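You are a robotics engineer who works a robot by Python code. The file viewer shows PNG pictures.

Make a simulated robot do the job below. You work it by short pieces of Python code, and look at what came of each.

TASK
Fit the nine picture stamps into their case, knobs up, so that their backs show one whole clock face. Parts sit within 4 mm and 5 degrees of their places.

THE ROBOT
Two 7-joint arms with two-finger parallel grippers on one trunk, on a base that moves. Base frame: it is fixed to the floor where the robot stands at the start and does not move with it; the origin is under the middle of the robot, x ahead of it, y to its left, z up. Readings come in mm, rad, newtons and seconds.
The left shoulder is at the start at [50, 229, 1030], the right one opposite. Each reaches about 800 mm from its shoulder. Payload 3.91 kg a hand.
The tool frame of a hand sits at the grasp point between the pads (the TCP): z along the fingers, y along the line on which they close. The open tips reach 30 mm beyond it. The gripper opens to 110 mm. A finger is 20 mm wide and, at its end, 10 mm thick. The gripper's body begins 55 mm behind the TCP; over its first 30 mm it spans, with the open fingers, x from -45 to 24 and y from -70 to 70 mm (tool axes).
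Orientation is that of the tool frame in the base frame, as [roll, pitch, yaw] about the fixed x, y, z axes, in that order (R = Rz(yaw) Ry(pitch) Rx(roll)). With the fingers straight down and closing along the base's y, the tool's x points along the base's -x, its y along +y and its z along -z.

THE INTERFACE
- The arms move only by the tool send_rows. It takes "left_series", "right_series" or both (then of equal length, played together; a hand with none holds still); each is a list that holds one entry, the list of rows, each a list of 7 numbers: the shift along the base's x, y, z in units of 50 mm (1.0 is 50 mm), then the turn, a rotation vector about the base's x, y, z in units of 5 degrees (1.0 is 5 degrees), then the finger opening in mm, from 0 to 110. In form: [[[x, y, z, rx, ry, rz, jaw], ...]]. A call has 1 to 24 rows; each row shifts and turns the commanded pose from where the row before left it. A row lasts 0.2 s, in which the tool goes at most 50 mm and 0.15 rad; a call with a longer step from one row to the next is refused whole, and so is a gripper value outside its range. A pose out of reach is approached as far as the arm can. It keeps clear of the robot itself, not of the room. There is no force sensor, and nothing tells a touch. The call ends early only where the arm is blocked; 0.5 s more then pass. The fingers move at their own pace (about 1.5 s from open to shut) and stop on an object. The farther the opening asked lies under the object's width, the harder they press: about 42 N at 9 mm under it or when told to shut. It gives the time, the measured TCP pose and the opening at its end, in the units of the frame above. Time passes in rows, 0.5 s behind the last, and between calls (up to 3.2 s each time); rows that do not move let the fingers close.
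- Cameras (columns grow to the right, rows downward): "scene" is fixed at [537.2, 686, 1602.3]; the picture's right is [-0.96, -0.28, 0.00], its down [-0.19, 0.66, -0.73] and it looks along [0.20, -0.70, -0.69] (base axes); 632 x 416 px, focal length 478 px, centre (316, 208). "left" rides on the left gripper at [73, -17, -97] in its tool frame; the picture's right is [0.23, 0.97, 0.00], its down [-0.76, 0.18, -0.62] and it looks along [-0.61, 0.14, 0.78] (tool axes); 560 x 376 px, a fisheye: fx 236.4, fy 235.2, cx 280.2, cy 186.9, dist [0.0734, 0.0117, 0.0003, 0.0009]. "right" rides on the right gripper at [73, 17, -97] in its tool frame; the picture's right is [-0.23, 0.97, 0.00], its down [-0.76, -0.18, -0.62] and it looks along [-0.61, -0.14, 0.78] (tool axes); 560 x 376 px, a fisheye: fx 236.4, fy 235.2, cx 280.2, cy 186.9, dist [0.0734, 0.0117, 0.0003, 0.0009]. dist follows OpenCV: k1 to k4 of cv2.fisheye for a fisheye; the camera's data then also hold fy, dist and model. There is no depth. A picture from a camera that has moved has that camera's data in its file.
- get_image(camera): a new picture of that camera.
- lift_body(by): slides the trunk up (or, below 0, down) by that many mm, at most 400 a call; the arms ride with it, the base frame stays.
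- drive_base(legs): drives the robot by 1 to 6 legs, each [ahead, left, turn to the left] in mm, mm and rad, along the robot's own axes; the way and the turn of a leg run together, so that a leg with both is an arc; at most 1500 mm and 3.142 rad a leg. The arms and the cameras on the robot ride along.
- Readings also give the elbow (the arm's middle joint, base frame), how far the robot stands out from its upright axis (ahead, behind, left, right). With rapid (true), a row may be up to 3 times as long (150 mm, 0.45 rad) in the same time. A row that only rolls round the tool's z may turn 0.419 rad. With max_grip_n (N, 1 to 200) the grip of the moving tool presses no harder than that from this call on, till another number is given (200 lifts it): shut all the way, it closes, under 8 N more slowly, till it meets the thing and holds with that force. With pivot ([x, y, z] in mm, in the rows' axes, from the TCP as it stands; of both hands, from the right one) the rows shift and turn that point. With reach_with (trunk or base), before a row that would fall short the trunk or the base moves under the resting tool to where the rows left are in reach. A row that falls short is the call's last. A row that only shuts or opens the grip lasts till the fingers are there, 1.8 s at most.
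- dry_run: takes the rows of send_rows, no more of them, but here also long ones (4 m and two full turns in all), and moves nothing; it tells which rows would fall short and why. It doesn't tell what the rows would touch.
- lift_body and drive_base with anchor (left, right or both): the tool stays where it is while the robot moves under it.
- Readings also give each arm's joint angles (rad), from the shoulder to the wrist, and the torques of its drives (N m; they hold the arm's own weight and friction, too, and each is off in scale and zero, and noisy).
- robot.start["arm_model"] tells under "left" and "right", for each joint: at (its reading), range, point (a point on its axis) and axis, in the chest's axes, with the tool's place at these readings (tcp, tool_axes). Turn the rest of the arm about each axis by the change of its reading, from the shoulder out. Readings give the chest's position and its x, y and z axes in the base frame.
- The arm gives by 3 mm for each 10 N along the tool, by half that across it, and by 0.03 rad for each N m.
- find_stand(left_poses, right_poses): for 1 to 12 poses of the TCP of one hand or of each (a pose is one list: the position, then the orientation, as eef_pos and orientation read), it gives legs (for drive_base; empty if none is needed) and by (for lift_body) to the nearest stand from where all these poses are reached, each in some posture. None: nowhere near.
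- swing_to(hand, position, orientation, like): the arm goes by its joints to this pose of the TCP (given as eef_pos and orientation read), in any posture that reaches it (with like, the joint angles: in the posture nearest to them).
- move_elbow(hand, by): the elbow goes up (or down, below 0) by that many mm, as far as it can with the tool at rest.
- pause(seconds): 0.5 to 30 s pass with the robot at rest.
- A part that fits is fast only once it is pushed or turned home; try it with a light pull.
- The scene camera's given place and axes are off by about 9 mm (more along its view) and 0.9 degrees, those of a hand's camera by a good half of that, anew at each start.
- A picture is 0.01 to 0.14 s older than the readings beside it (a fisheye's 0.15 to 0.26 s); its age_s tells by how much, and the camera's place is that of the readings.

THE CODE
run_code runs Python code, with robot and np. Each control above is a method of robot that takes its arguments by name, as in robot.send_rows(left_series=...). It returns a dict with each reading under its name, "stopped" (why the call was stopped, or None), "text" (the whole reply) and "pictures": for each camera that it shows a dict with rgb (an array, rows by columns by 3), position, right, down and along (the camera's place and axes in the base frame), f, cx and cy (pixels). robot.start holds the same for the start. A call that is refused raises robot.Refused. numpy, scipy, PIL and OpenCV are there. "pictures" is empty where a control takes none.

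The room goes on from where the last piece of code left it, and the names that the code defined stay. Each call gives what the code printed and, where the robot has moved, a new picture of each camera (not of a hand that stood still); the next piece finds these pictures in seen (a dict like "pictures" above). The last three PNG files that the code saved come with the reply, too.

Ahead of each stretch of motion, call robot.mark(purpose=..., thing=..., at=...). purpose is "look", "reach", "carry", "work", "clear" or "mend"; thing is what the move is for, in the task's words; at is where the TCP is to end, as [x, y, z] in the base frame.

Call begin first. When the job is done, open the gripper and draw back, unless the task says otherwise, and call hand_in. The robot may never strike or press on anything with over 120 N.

Request:
begin()

```text
The code runs in /workdir/runs/start0.
time_s: 0.0
left_eef_pos: [315.7, 156.5, 1107.7]
left_orientation: [-3.139, -0.001, 3.142]
left_opening: 109.9
left_joint angles: [2.093, 0.717, -1.244, 1.916, -0.913, 2.011, -1.721]
left_joint torques: [6.62, -1.22, 4.53, -3.48, -0.05, 0.07, -0.1]
left_elbow: [263.5, 421.0, 1157.0]
right_eef_pos: [311.4, -476.8, 1044.1]
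right_orientation: [3.141, 0.0, 3.141]
right_opening: 110.1
right_joint angles: [1.862, -0.161, 1.18, 1.782, 1.175, 1.916, 1.393]
right_joint torques: [10.24, -0.24, -5.65, -2.15, 0.09, 0.08, -0.01]
right_elbow: [341.9, -196.9, 1125.3]
trunk travel left (down, up): [-250.0, 253.0]
robot x, y, heading: [-3.7, 1.1, 0.007]
stands out: [406.0, 295.0, 485.0, 546.0]
chest position: [-0.2, -0.2, 1030.4]
chest axes: [[1.0, 0.0, 0.0], [0.0, 1.0, 0.0], [0.0, 0.0, 1.0]]
at 0 s; pictures: scene, right, left
```

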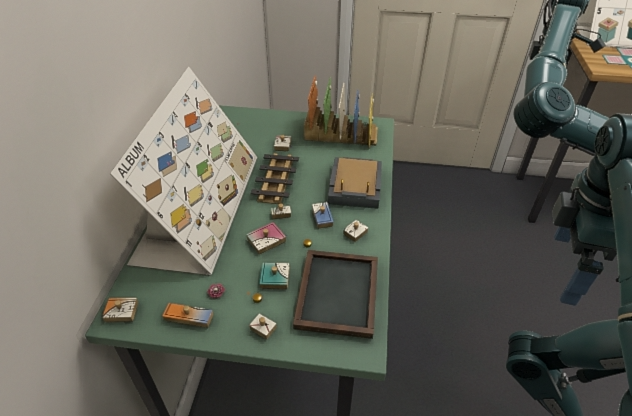

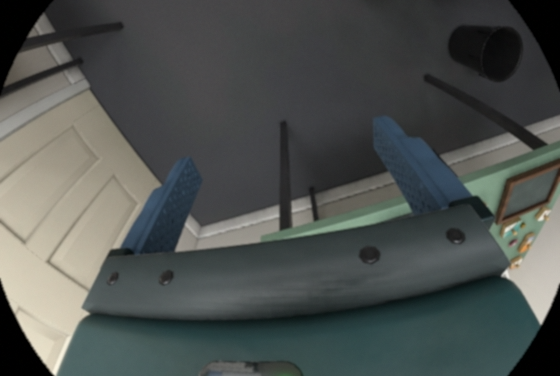

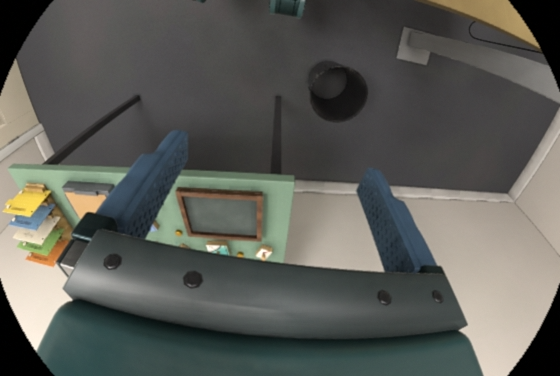

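```python
import numpy as np, cv2
from PIL import Image
st=robot.start
print(st.keys())
for k,v in st.items():
    if k not in('pictures','text'): print(k,v)
for c,p in st['pictures'].items():
    print(c,{k:v for k,v in p.items() if k!='rgb'})
def save(a,name,crop=None,s=3):
    if crop: a=a[crop[1]:crop[3],crop[0]:crop[2]]
    a=cv2.resize(a,None,fx=s,fy=s,interpolation=cv2.INTER_CUBIC)
    Image.fromarray(a).save(name)
sc=st['pictures']['scene']['rgb']
save(sc,'a.png',(80,180,400,390),5)
save(sc,'b.png',(90,50,400,280),5)
```

```text
dict_keys(['stopped', 'text', 'time_s', 'left_eef_pos', 'left_orientation', 'left_opening', 'left_joint angles', 'left_joint torques', 'left_elbow', 'right_eef_pos', 'right_orientation', 'right_opening', 'right_joint angles', 'right_joint torques', 'right_elbow', 'trunk travel left (down, up)', 'robot x, y, heading', 'stands out', 'chest position', 'chest axes', 'pictures', 'arm_model'])
stopped None
time_s 0.0
left_eef_pos [315.7, 156.5, 1107.7]
left_orientation [-3.139, -0.001, 3.142]
left_opening 109.9
left_joint angles [2.093, 0.717, -1.244, 1.916, -0.913, 2.011, -1.721]
left_joint torques [6.62, -1.22, 4.53, -3.48, -0.05, 0.07, -0.1]
left_elbow [263.5, 421.0, 1157.0]
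right_eef_pos [311.4, -476.8, 1044.1]
right_orientation [3.141, 0.0, 3.141]
right_opening 110.1
right_joint angles [1.862, -0.161, 1.18, 1.782, 1.175, 1.916, 1.393]
right_joint torques [10.24, -0.24, -5.65, -2.15, 0.09, 0.08, -0.01]
right_elbow [341.9, -196.9, 1125.3]
trunk travel left (down, up) [-250.0, 253.0]
robot x, y, heading [-3.7, 1.1, 0.007]
stands out [406.0, 295.0, 485.0, 546.0]
chest position [-0.2, -0.2, 1030.4]
chest axes [[1.0, 0.0, 0.0], [0.0, 1.0, 0.0], [0.0, 0.0, 1.0]]
arm_model {'left': {'at': [2.093, 0.71698, -1.24407, 1.91637, -0.91211, 2.00992, -1.72037], 'range': [[-1.15192, 2.96706], [-0.40143, 2.56563], [-2.56563, 2.56563], [0.03491, 2.51327], [-2.86234, 2.86234], [-2.00713, 2.00713], [-3.00197, 3.00197]], 'point': [[50.0, 164.6, 0.0], [50.0, 229.0, 0.0], [110.8, 290.1, 35.0], [260.1, 418.4, 128.3], [288.0, 340.1, 180.3], [315.7, 157.7, 267.3], [315.6, 157.6, 212.3]], 'axis': [[0.0, -1.0, 0.0], [-0.4989, 0.0, 0.8667], [-0.6533, -0.6571, -0.376], [0.6552, -0.2419, -0.7157], [-0.1356, 0.8943, -0.4264], [0.9887, 0.1496, -0.0006], [0.0004, 0.0015, 1.0]], 'slides': [False, False, False, False, False, False, False], 'tcp': [315.6, 157.4, 77.3], 'tool_axes': [[-1.0, -0.0007, 0.0004], [-0.0007, 1.0, -0.0015], [-0.0004, -0.0015, -1.0]]}, 'right': {'at': [1.86279, -0.16005, 1.17897, 1.78163, 1.17513, 1.91672, 1.39207], 'range': [[-1.15192, 2.96706], [-0.40143, 2.56563], [-2.56563, 2.56563], [0.03491, 2.51327], [-2.86234, 2.86234], [-2.00713, 2.00713], [-3.00197, 3.00197]], 'point': [[50.0, -164.6, 0.0], [50.0, -229.0, 0.0], [137.9, -214.2, 26.4], [343.7, -197.9, 96.3], [346.2, -287.4, 136.1], [312.1, -476.2, 205.4], [312.1, -476.3, 150.4]], 'axis': [[0.0, -1.0, 0.0], [0.2879, 0.0, -0.9576], [0.9454, 0.1593, 0.2843], [0.3244, -0.3769, -0.8676], [-0.1675, -0.9256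, 0.3395], [0.9841, -0.1777, 0.0009], [0.0008, -0.0006, -1.0]], 'slides': [False, False, False, False, False, False, False], 'tcp': [312.2, -476.4, 15.4], 'tool_axes': [[-1.0, 0.0, -0.0008], [0.0, 1.0, -0.0006], [0.0008, -0.0006, -1.0]]}}
scene {'position': array([ 537.2,  686. , 1602.3]), 'right': array([-0.9614, -0.2753,  0.    ]), 'down': array([-0.189 ,  0.6599, -0.7272]), 'along': array([ 0.2002, -0.6991, -0.6864]), 'f': 477.7, 'cx': 316.0, 'cy': 208.0, 'age_s': 0.039}
right {'position': array([ 239.9, -459.7, 1143. ]), 'right': array([ 0.2287,  0.9735, -0.0013]), 'down': array([ 0.7613, -0.178 ,  0.6235]), 'along': array([ 0.6067, -0.1435, -0.7818]), 'f': 236.4, 'cx': 280.2, 'cy': 186.9, 'fy': 235.2, 'dist': array([0.0734, 0.0117, 0.0003, 0.0009]), 'model': 'fisheye', 'age_s': 0.242}
left {'position': array([ 243.3,  139.3, 1204.2]), 'right': array([-0.2277,  0.9737, -0.0019]), 'down': array([0.7619, 0.1794, 0.6223]), 'along': array([ 0.6063,  0.1402, -0.7827]), 'f': 236.4, 'cx': 280.2, 'cy': 186.9, 'fy': 235.2, 'dist': array([0.0734, 0.0117, 0.0003, 0.0009]), 'model': 'fisheye', 'age_s': 0.175}
at 0 s; pictures: a.png, b.png
```

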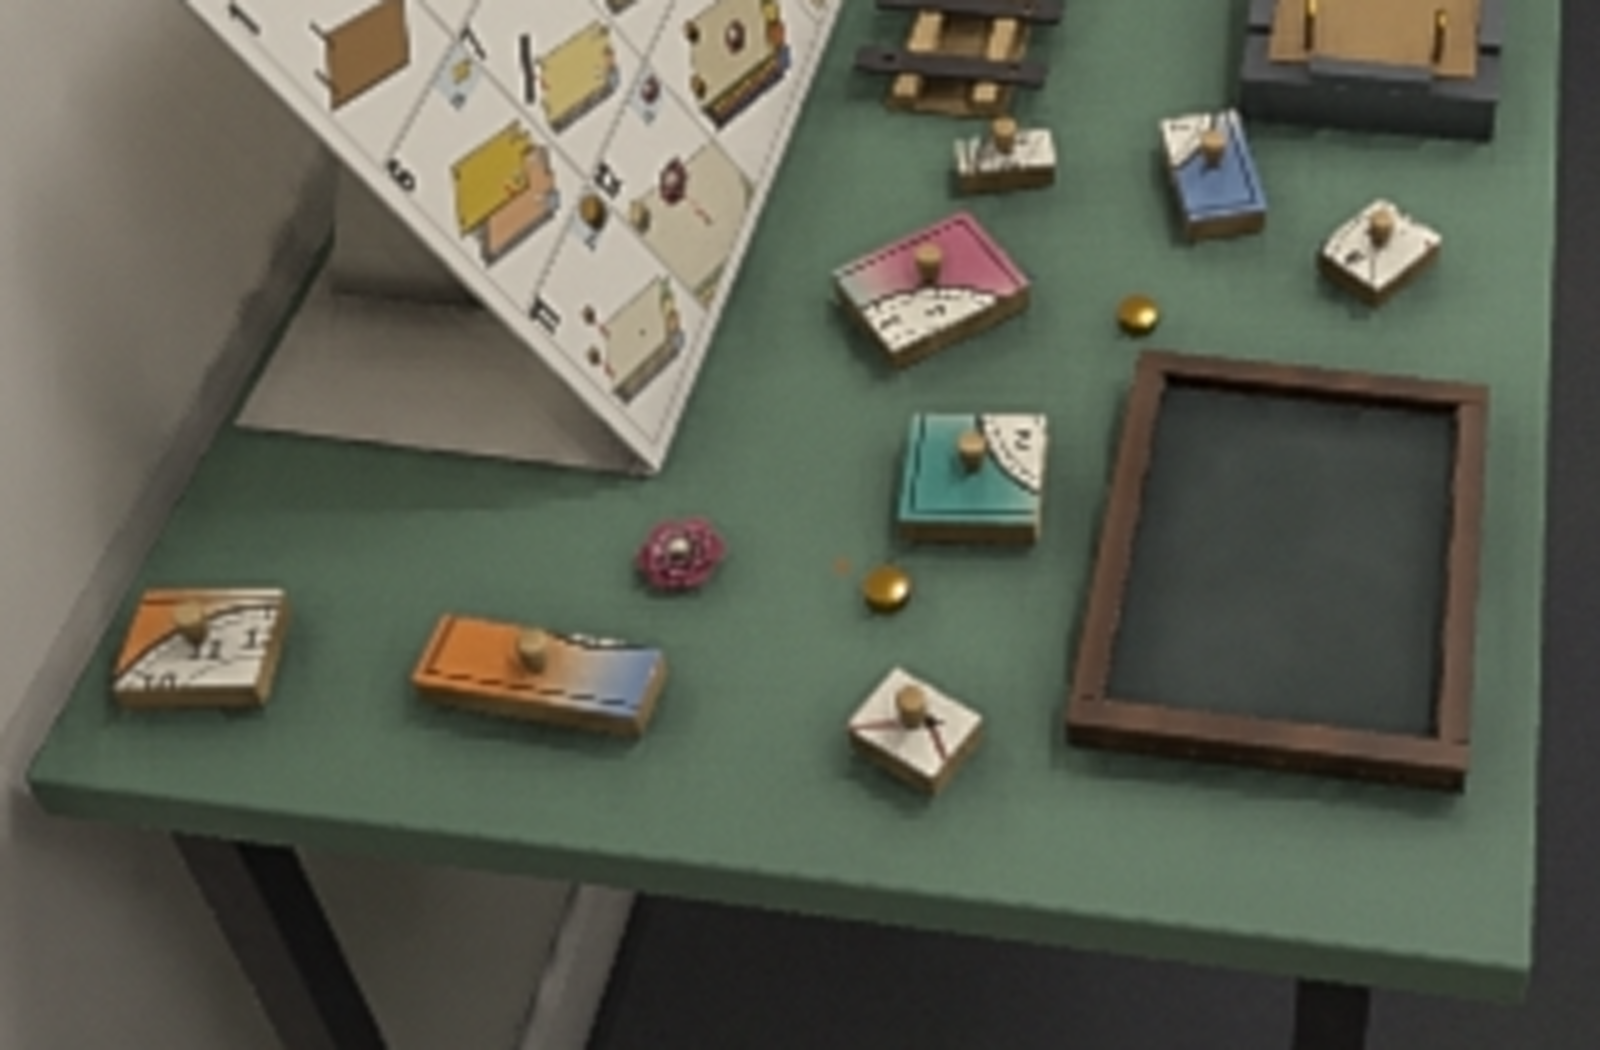

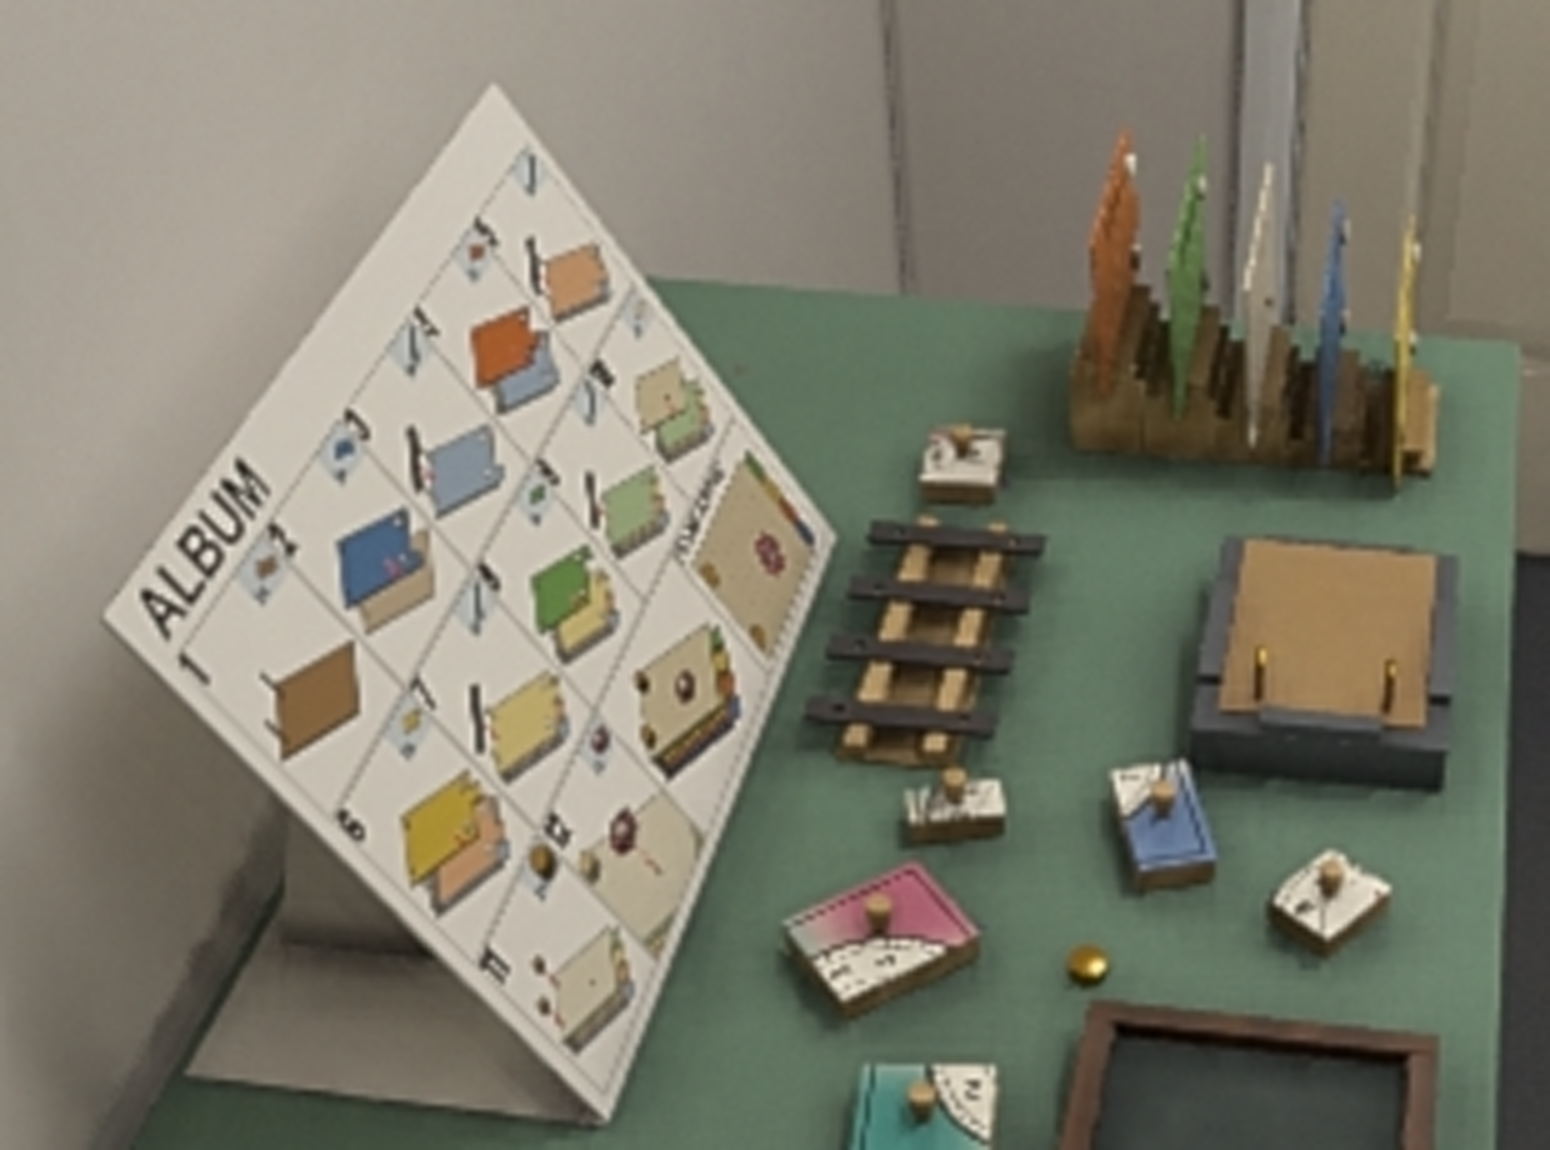

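```python
def avg(cam,n=8):
    ims=[];p=None
    for i in range(n):
        r=robot.get_image(camera=cam)
        p=r['pictures'][cam]; ims.append(p['rgb'].astype(float))
    p=dict(p); p['rgb']=np.clip(np.mean(ims,0),0,255).round().astype(np.uint8)
    return p
S0=avg('scene'); L0=avg('left'); R0=avg('right')
print(robot.get_image(camera='scene')['text'])
def ray(p,u,v):
    if p.get('model')=='fisheye':
        x=(u-p['cx'])/p['f']; y=(v-p['cy'])/p['fy']
        td=np.hypot(x,y); t=td
        k=p['dist']
        for i in range(20):
            f=t*(1+k[0]*t**2+k[1]*t**4+k[2]*t**6+k[3]*t**8)-td
            t-=f/(1+3*k[0]*t**2+5*k[1]*t**4+7*k[2]*t**6+9*k[3]*t**8)
        s=np.sin(t)/max(td,1e-9)
        d=x*s*p['right']+y*s*p['down']+np.cos(t)*p['along']
    else:
        d=(u-p['cx'])/p['f']*p['right']+(v-p['cy'])/p['f']*p['down']+p['along']
    return d/np.linalg.norm(d)
def proj(p,X):
    X=np.asarray(X,float); D=X-p['position']
    x=D@p['right'];y=D@p['down'];z=D@p['along']
    if p.get('model')=='fisheye':
        r=np.hypot(x,y); t=np.arctan2(r,z);k=p['dist']
        td=t*(1+k[0]*t**2+k[1]*t**4+k[2]*t**6+k[3]*t**8)
        s=td/np.maximum(r,1e-9)
        return np.stack([p['cx']+p['f']*x*s,p['cy']+p['fy']*y*s],-1)
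    return np.stack([p['cx']+p['f']*x/z,p['cy']+p['f']*y/z],-1)
def onz(p,u,v,z):
    d=ray(p,u,v); return p['position']+d*(z-p['position'][2])/d[2]
def tri(obs):
    A=np.zeros((3,3));b=np.zeros(3)
    for p,u,v in obs:
        d=ray(p,u,v);M=np.eye(3)-np.outer(d,d);A+=M;b+=M@p['position']
    X=np.linalg.solve(A,b)
    return X,[np.linalg.norm(np.cross(X-p['position'],ray(p,u,v))) for p,u,v in obs]
save(L0['rgb'],'a.png',(0,140,320,280),5)
save(R0['rgb'],'b.png',(400,120,560,290),6)
save(S0['rgb'],'c.png',(80,180,400,390),5)
```

```text
taken
at 0 s; pictures: a.png, b.png, c.png
```

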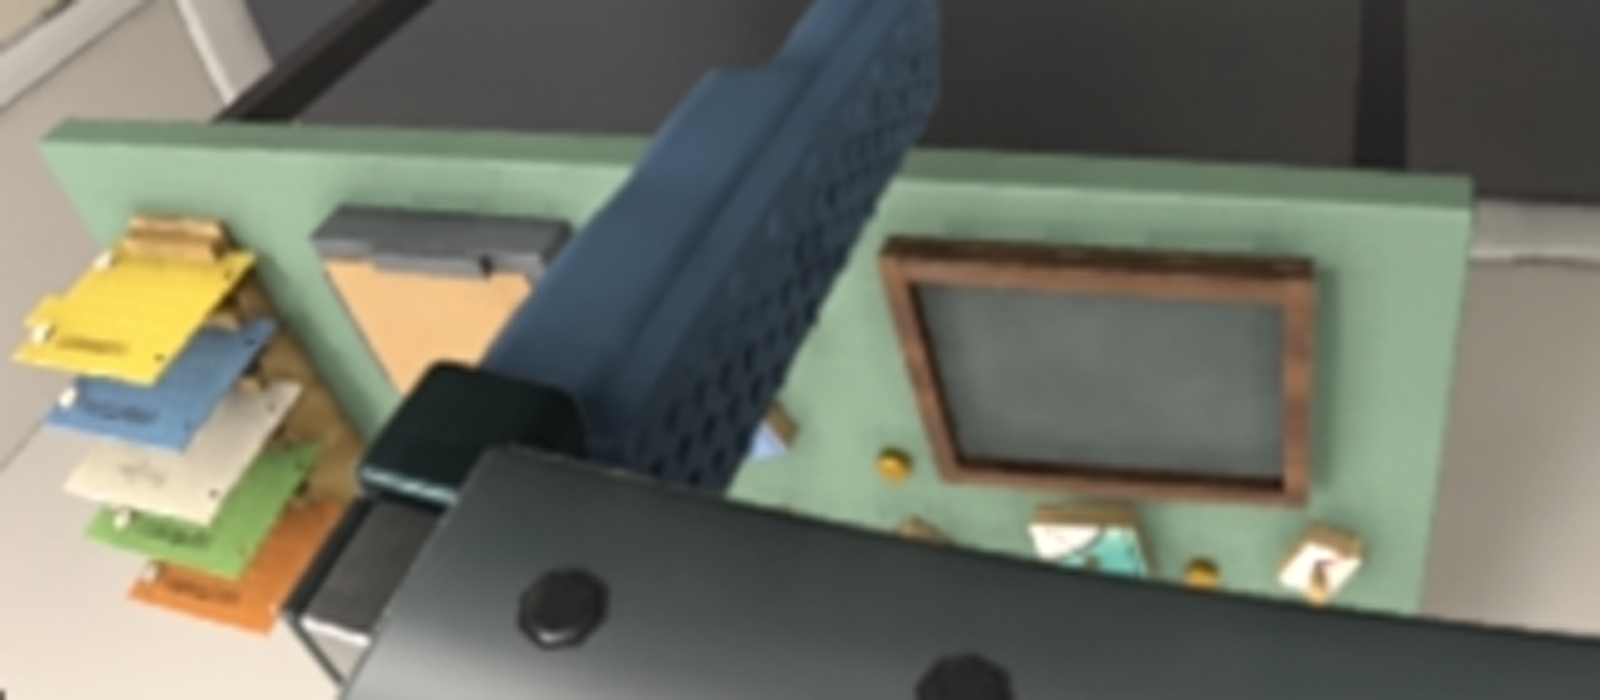

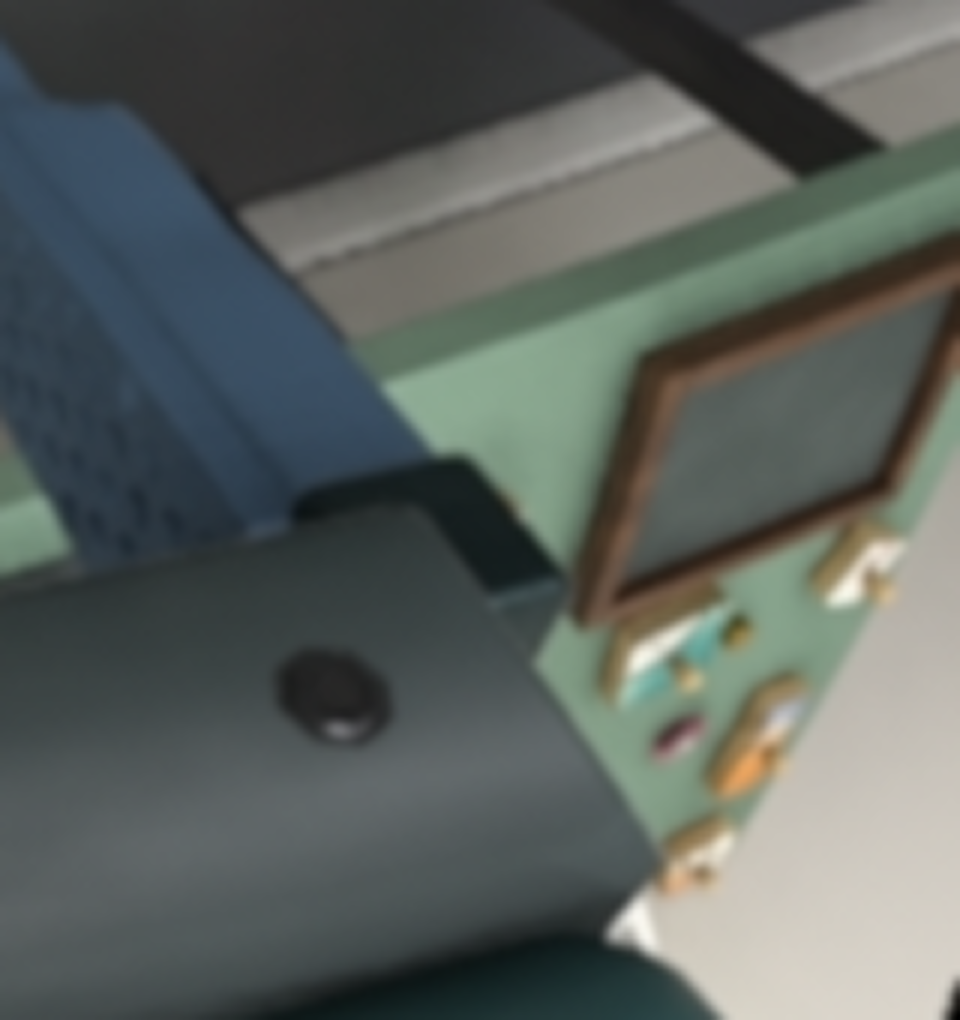

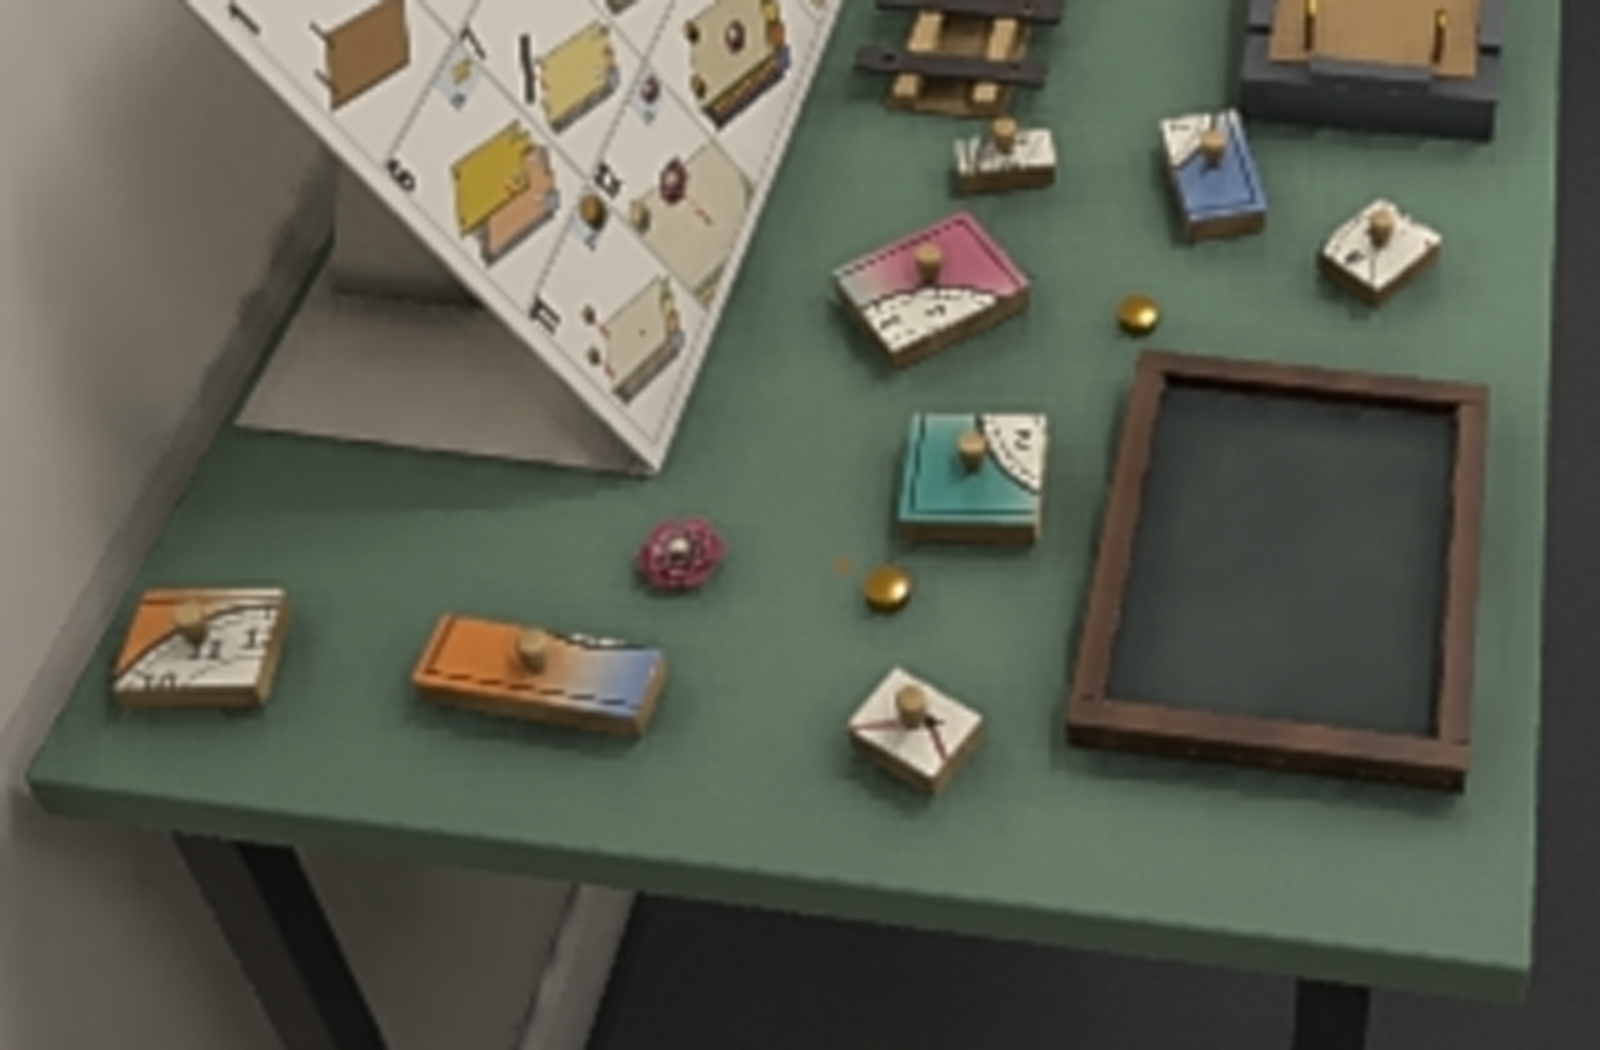

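```python
def un(U,V,x0,y0,s): return (x0+(U+.5)/s-.5, y0+(V+.5)/s-.5)
pairs={'tcorner':((1530,965),(1470,208)),'c1':((1468,745),(1315,280)),'c2':((1490,388),(880,255)),'c3':((1068,718),(1305,503)),'b1':((1137,315),(893,464)),'b2':((887,589),(1201,573))}
for k,(a,b) in pairs.items():
    print(k,tri([(S0,*un(*a,80,180,5)),(L0,*un(*b,0,140,5))]))
print('far corner',tri([(S0,*un(1522,345,90,50,5)),(L0,*un(43,145,0,140,5))]))
print('c2 LR',tri([(R0,*un(660,380,400,120,6)),(L0,*un(880,255,0,140,5))]))
print('b2 LR',tri([(R0,*un(737,632,400,120,6)),(L0,*un(1201,573,0,140,5))]))
```

```text
tcorner (array([535.81133562, 240.22027828, 792.67834195]), [np.float64(4.259338979435606), np.float64(4.259338979435635)])
c1 (array([571.29163816, 177.28341641, 820.86573011]), [np.float64(0.8492747745439672), np.float64(0.8492747745439401)])
c2 (array([598.68541486,  -9.19699599, 818.6150689 ]), [np.float64(7.267656132483643), np.float64(7.267656132483641)])
c3 (array([722.48112734, 202.00985441, 817.60337186]), [np.float64(4.275975119420324), np.float64(4.275975119420454)])
b1 (array([760.45107325, -17.10964973, 807.94610802]), [np.float64(6.848677431065494), np.float64(6.848677431065386)])
b2 (array([814.544245  , 156.95023754, 806.89233366]), [np.float64(4.9259128592443595), np.float64(4.925912859244328)])
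far corner (array([ 648.40227663, -555.83230449,  821.83452981]), [np.float64(6.208694882351659), np.float64(6.208694882351528)])
c2 LR (array([597.84122933, -13.27189372, 823.11750078]), [np.float64(2.636283067949478), np.float64(2.636283067949485)])
b2 LR (array([806.25118054, 153.5590357 , 814.09440509]), [np.float64(2.380589221209383), np.float64(2.38058922120929)])
at 0 s; pictures: none, as the robot has not moved
```

```python
def topview(p,z,xr,yr,s=2,grid=50,interp=cv2.INTER_CUBIC):
    # picture up = +x, picture left = +y
    H=int((xr[1]-xr[0])*s);W=int((yr[1]-yr[0])*s)
    xs=xr[1]-(np.arange(H)+.5)/s; ys=yr[1]-(np.arange(W)+.5)/s
    X=np.stack(np.broadcast_arrays(xs[:,None],ys[None,:],z),-1)
    uv=proj(p,X).astype(np.float32)
    im=cv2.remap(p['rgb'],uv[...,0],uv[...,1],interp)
    if grid:
        for x in np.arange(np.ceil(xr[0]/grid)*grid,xr[1],grid):
            r=int((xr[1]-x)*s); cv2.line(im,(0,r),(12,r),(255,255,0),1); cv2.putText(im,str(int(x)),(14,r+4),0,0.4,(255,255,0),1)
        for y in np.arange(np.ceil(yr[0]/grid)*grid,yr[1],grid):
            c=int((yr[1]-y)*s); cv2.line(im,(c,0),(c,12),(255,255,0),1); cv2.putText(im,str(int(y)),(c-12,24),0,0.4,(255,255,0),1)
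    return im
Image.fromarray(topview(S0,818,(500,1150),(-480,320),2)).save('a.png')
```

```text
at 0 s; pictures: a.png
```

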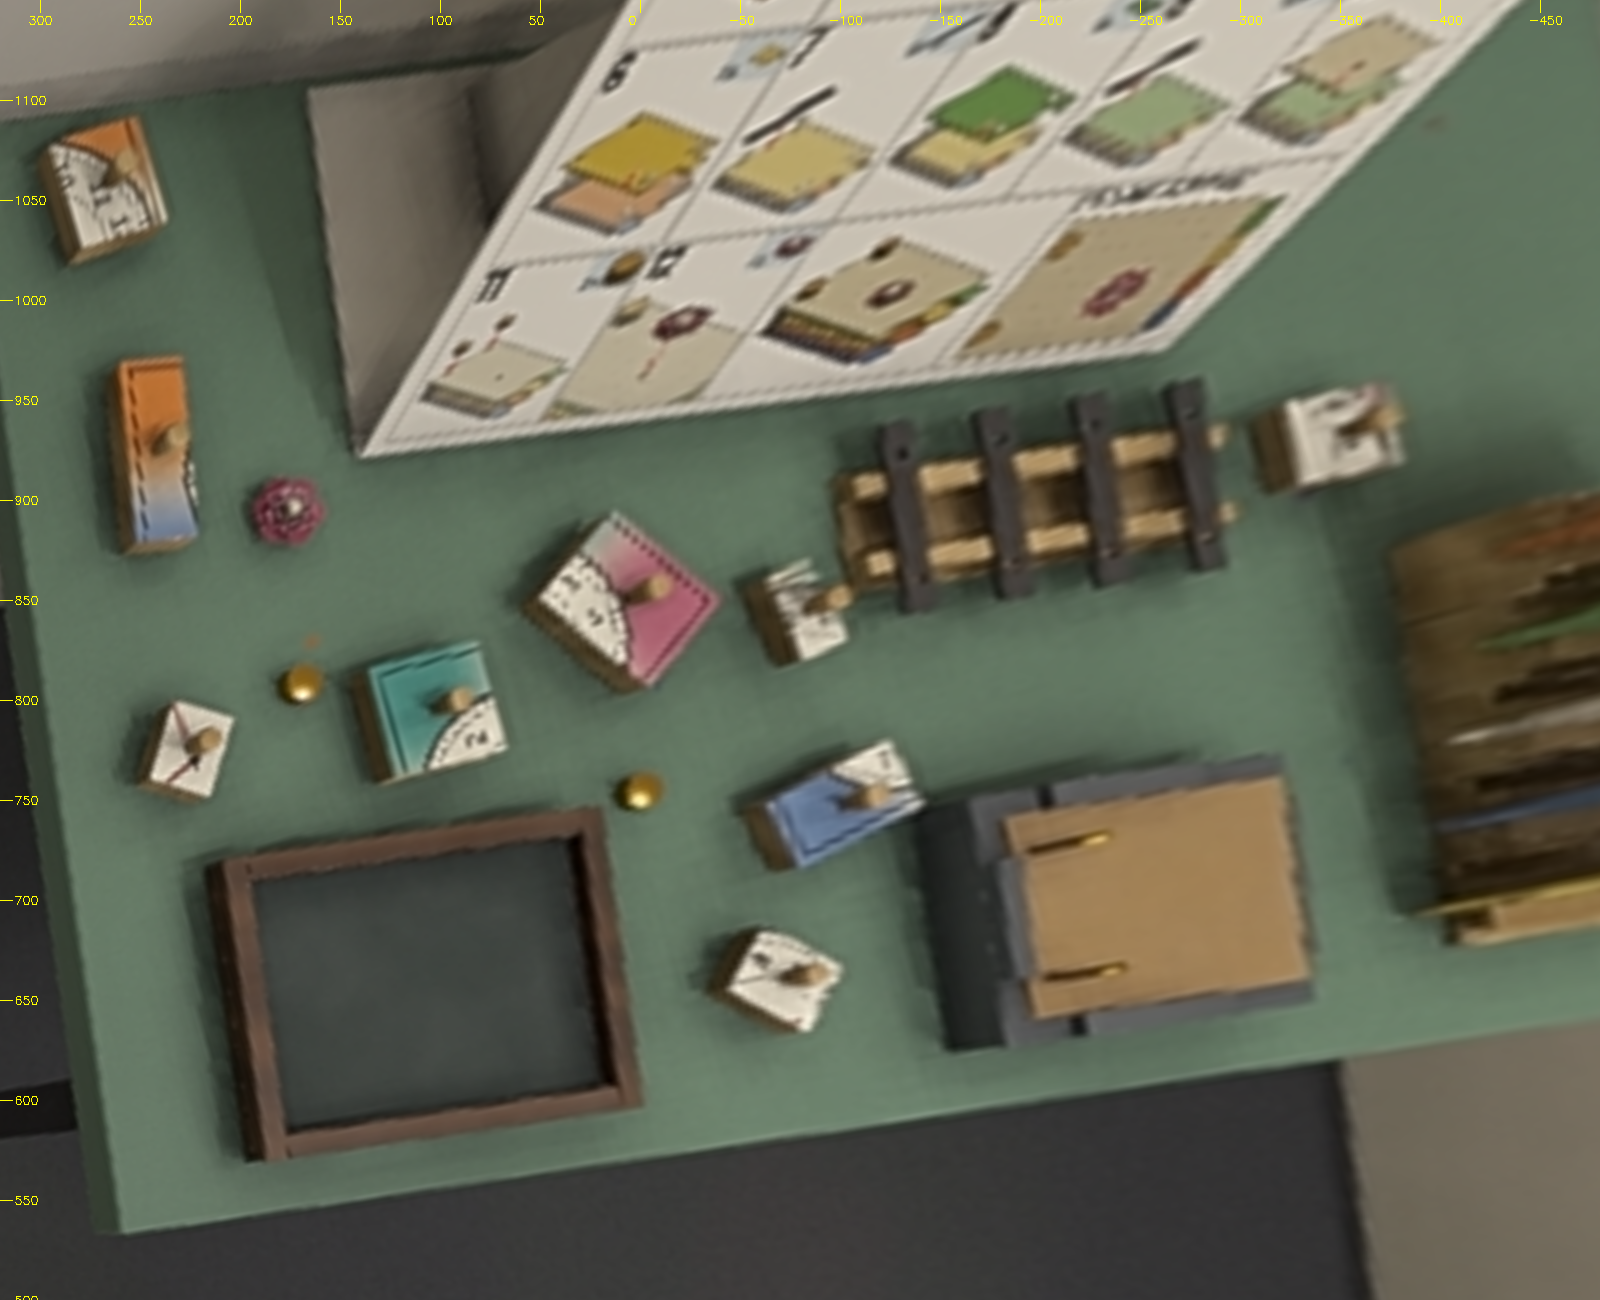

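```python
for n,(u,v) in {'leg':(277,96),'leg2':(138,97),'bin':(327,78),'wheel':(288,15),'wheel2':(197,1),'deskfoot':(415,45)}.items():
    print(n,onz(L0,u,v,0).round(), onz(L0,u,v,100).round())
for n,(u,v) in {'leg':(283,122),'leg2':(427,77),'legback':(312,187),'bin':(462,45)}.items():
    print(n,onz(R0,u,v,0).round())
save(L0['rgb'],'a.png',None,3); save(R0['rgb'],'b.png',None,3); save(S0['rgb'],'c.png',(400,0,632,416),3)
P=np.pi
def pose(x,y,z,yaw=0): return [x,y,z,P,0,P+yaw]
print(robot.find_stand(left_poses=[pose(1055,265,850),pose(657,102,850)]))
print(robot.find_stand(left_poses=[pose(1055,265,850),pose(657,102,850)],right_poses=[pose(932,-355,850),pose(657,102,850)]))
print(robot.find_stand(left_poses=[pose(922,243,850),pose(657,102,850)],right_poses=[pose(932,-355,850),pose(657,102,850)]))
```

```text
leg [597. 203.   0.] [567. 197. 100.]
leg2 [ 733. -560.    0.] [ 692. -502.  100.]
bin [442. 424.   0.] [426. 400. 100.]
wheel [199. 163.   0.] [202. 161. 100.]
wheel2 [ 208. -259.    0.] [ 211. -226.  100.]
deskfoot [136. 803.   0.] [145. 748. 100.]
leg [ 712. -557.    0.]
leg2 [598. 221.   0.]
legback [1173. -477.    0.]
bin [446. 424.   0.]
{'stopped': None, 'text': 'legs: [[375.0, -75.0, 0.0], [0.0, 0.0, -1.047]]\nby: -200.0', 'legs': [[375.0, -75.0, 0.0], [0.0, 0.0, -1.047]], 'by': -200.0, 'pictures': {}}
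{'stopped': None, 'text': 'legs: None\nby: None', 'legs': None, 'by': None, 'pictures': {}}
{'stopped': None, 'text': 'legs: [[375.0, -75.0, 0.0]]\nby: 0.0', 'legs': [[375.0, -75.0, 0.0]], 'by': 0.0, 'pictures': {}}
at 0 s; pictures: scene, a.png, b.png, c.png
```

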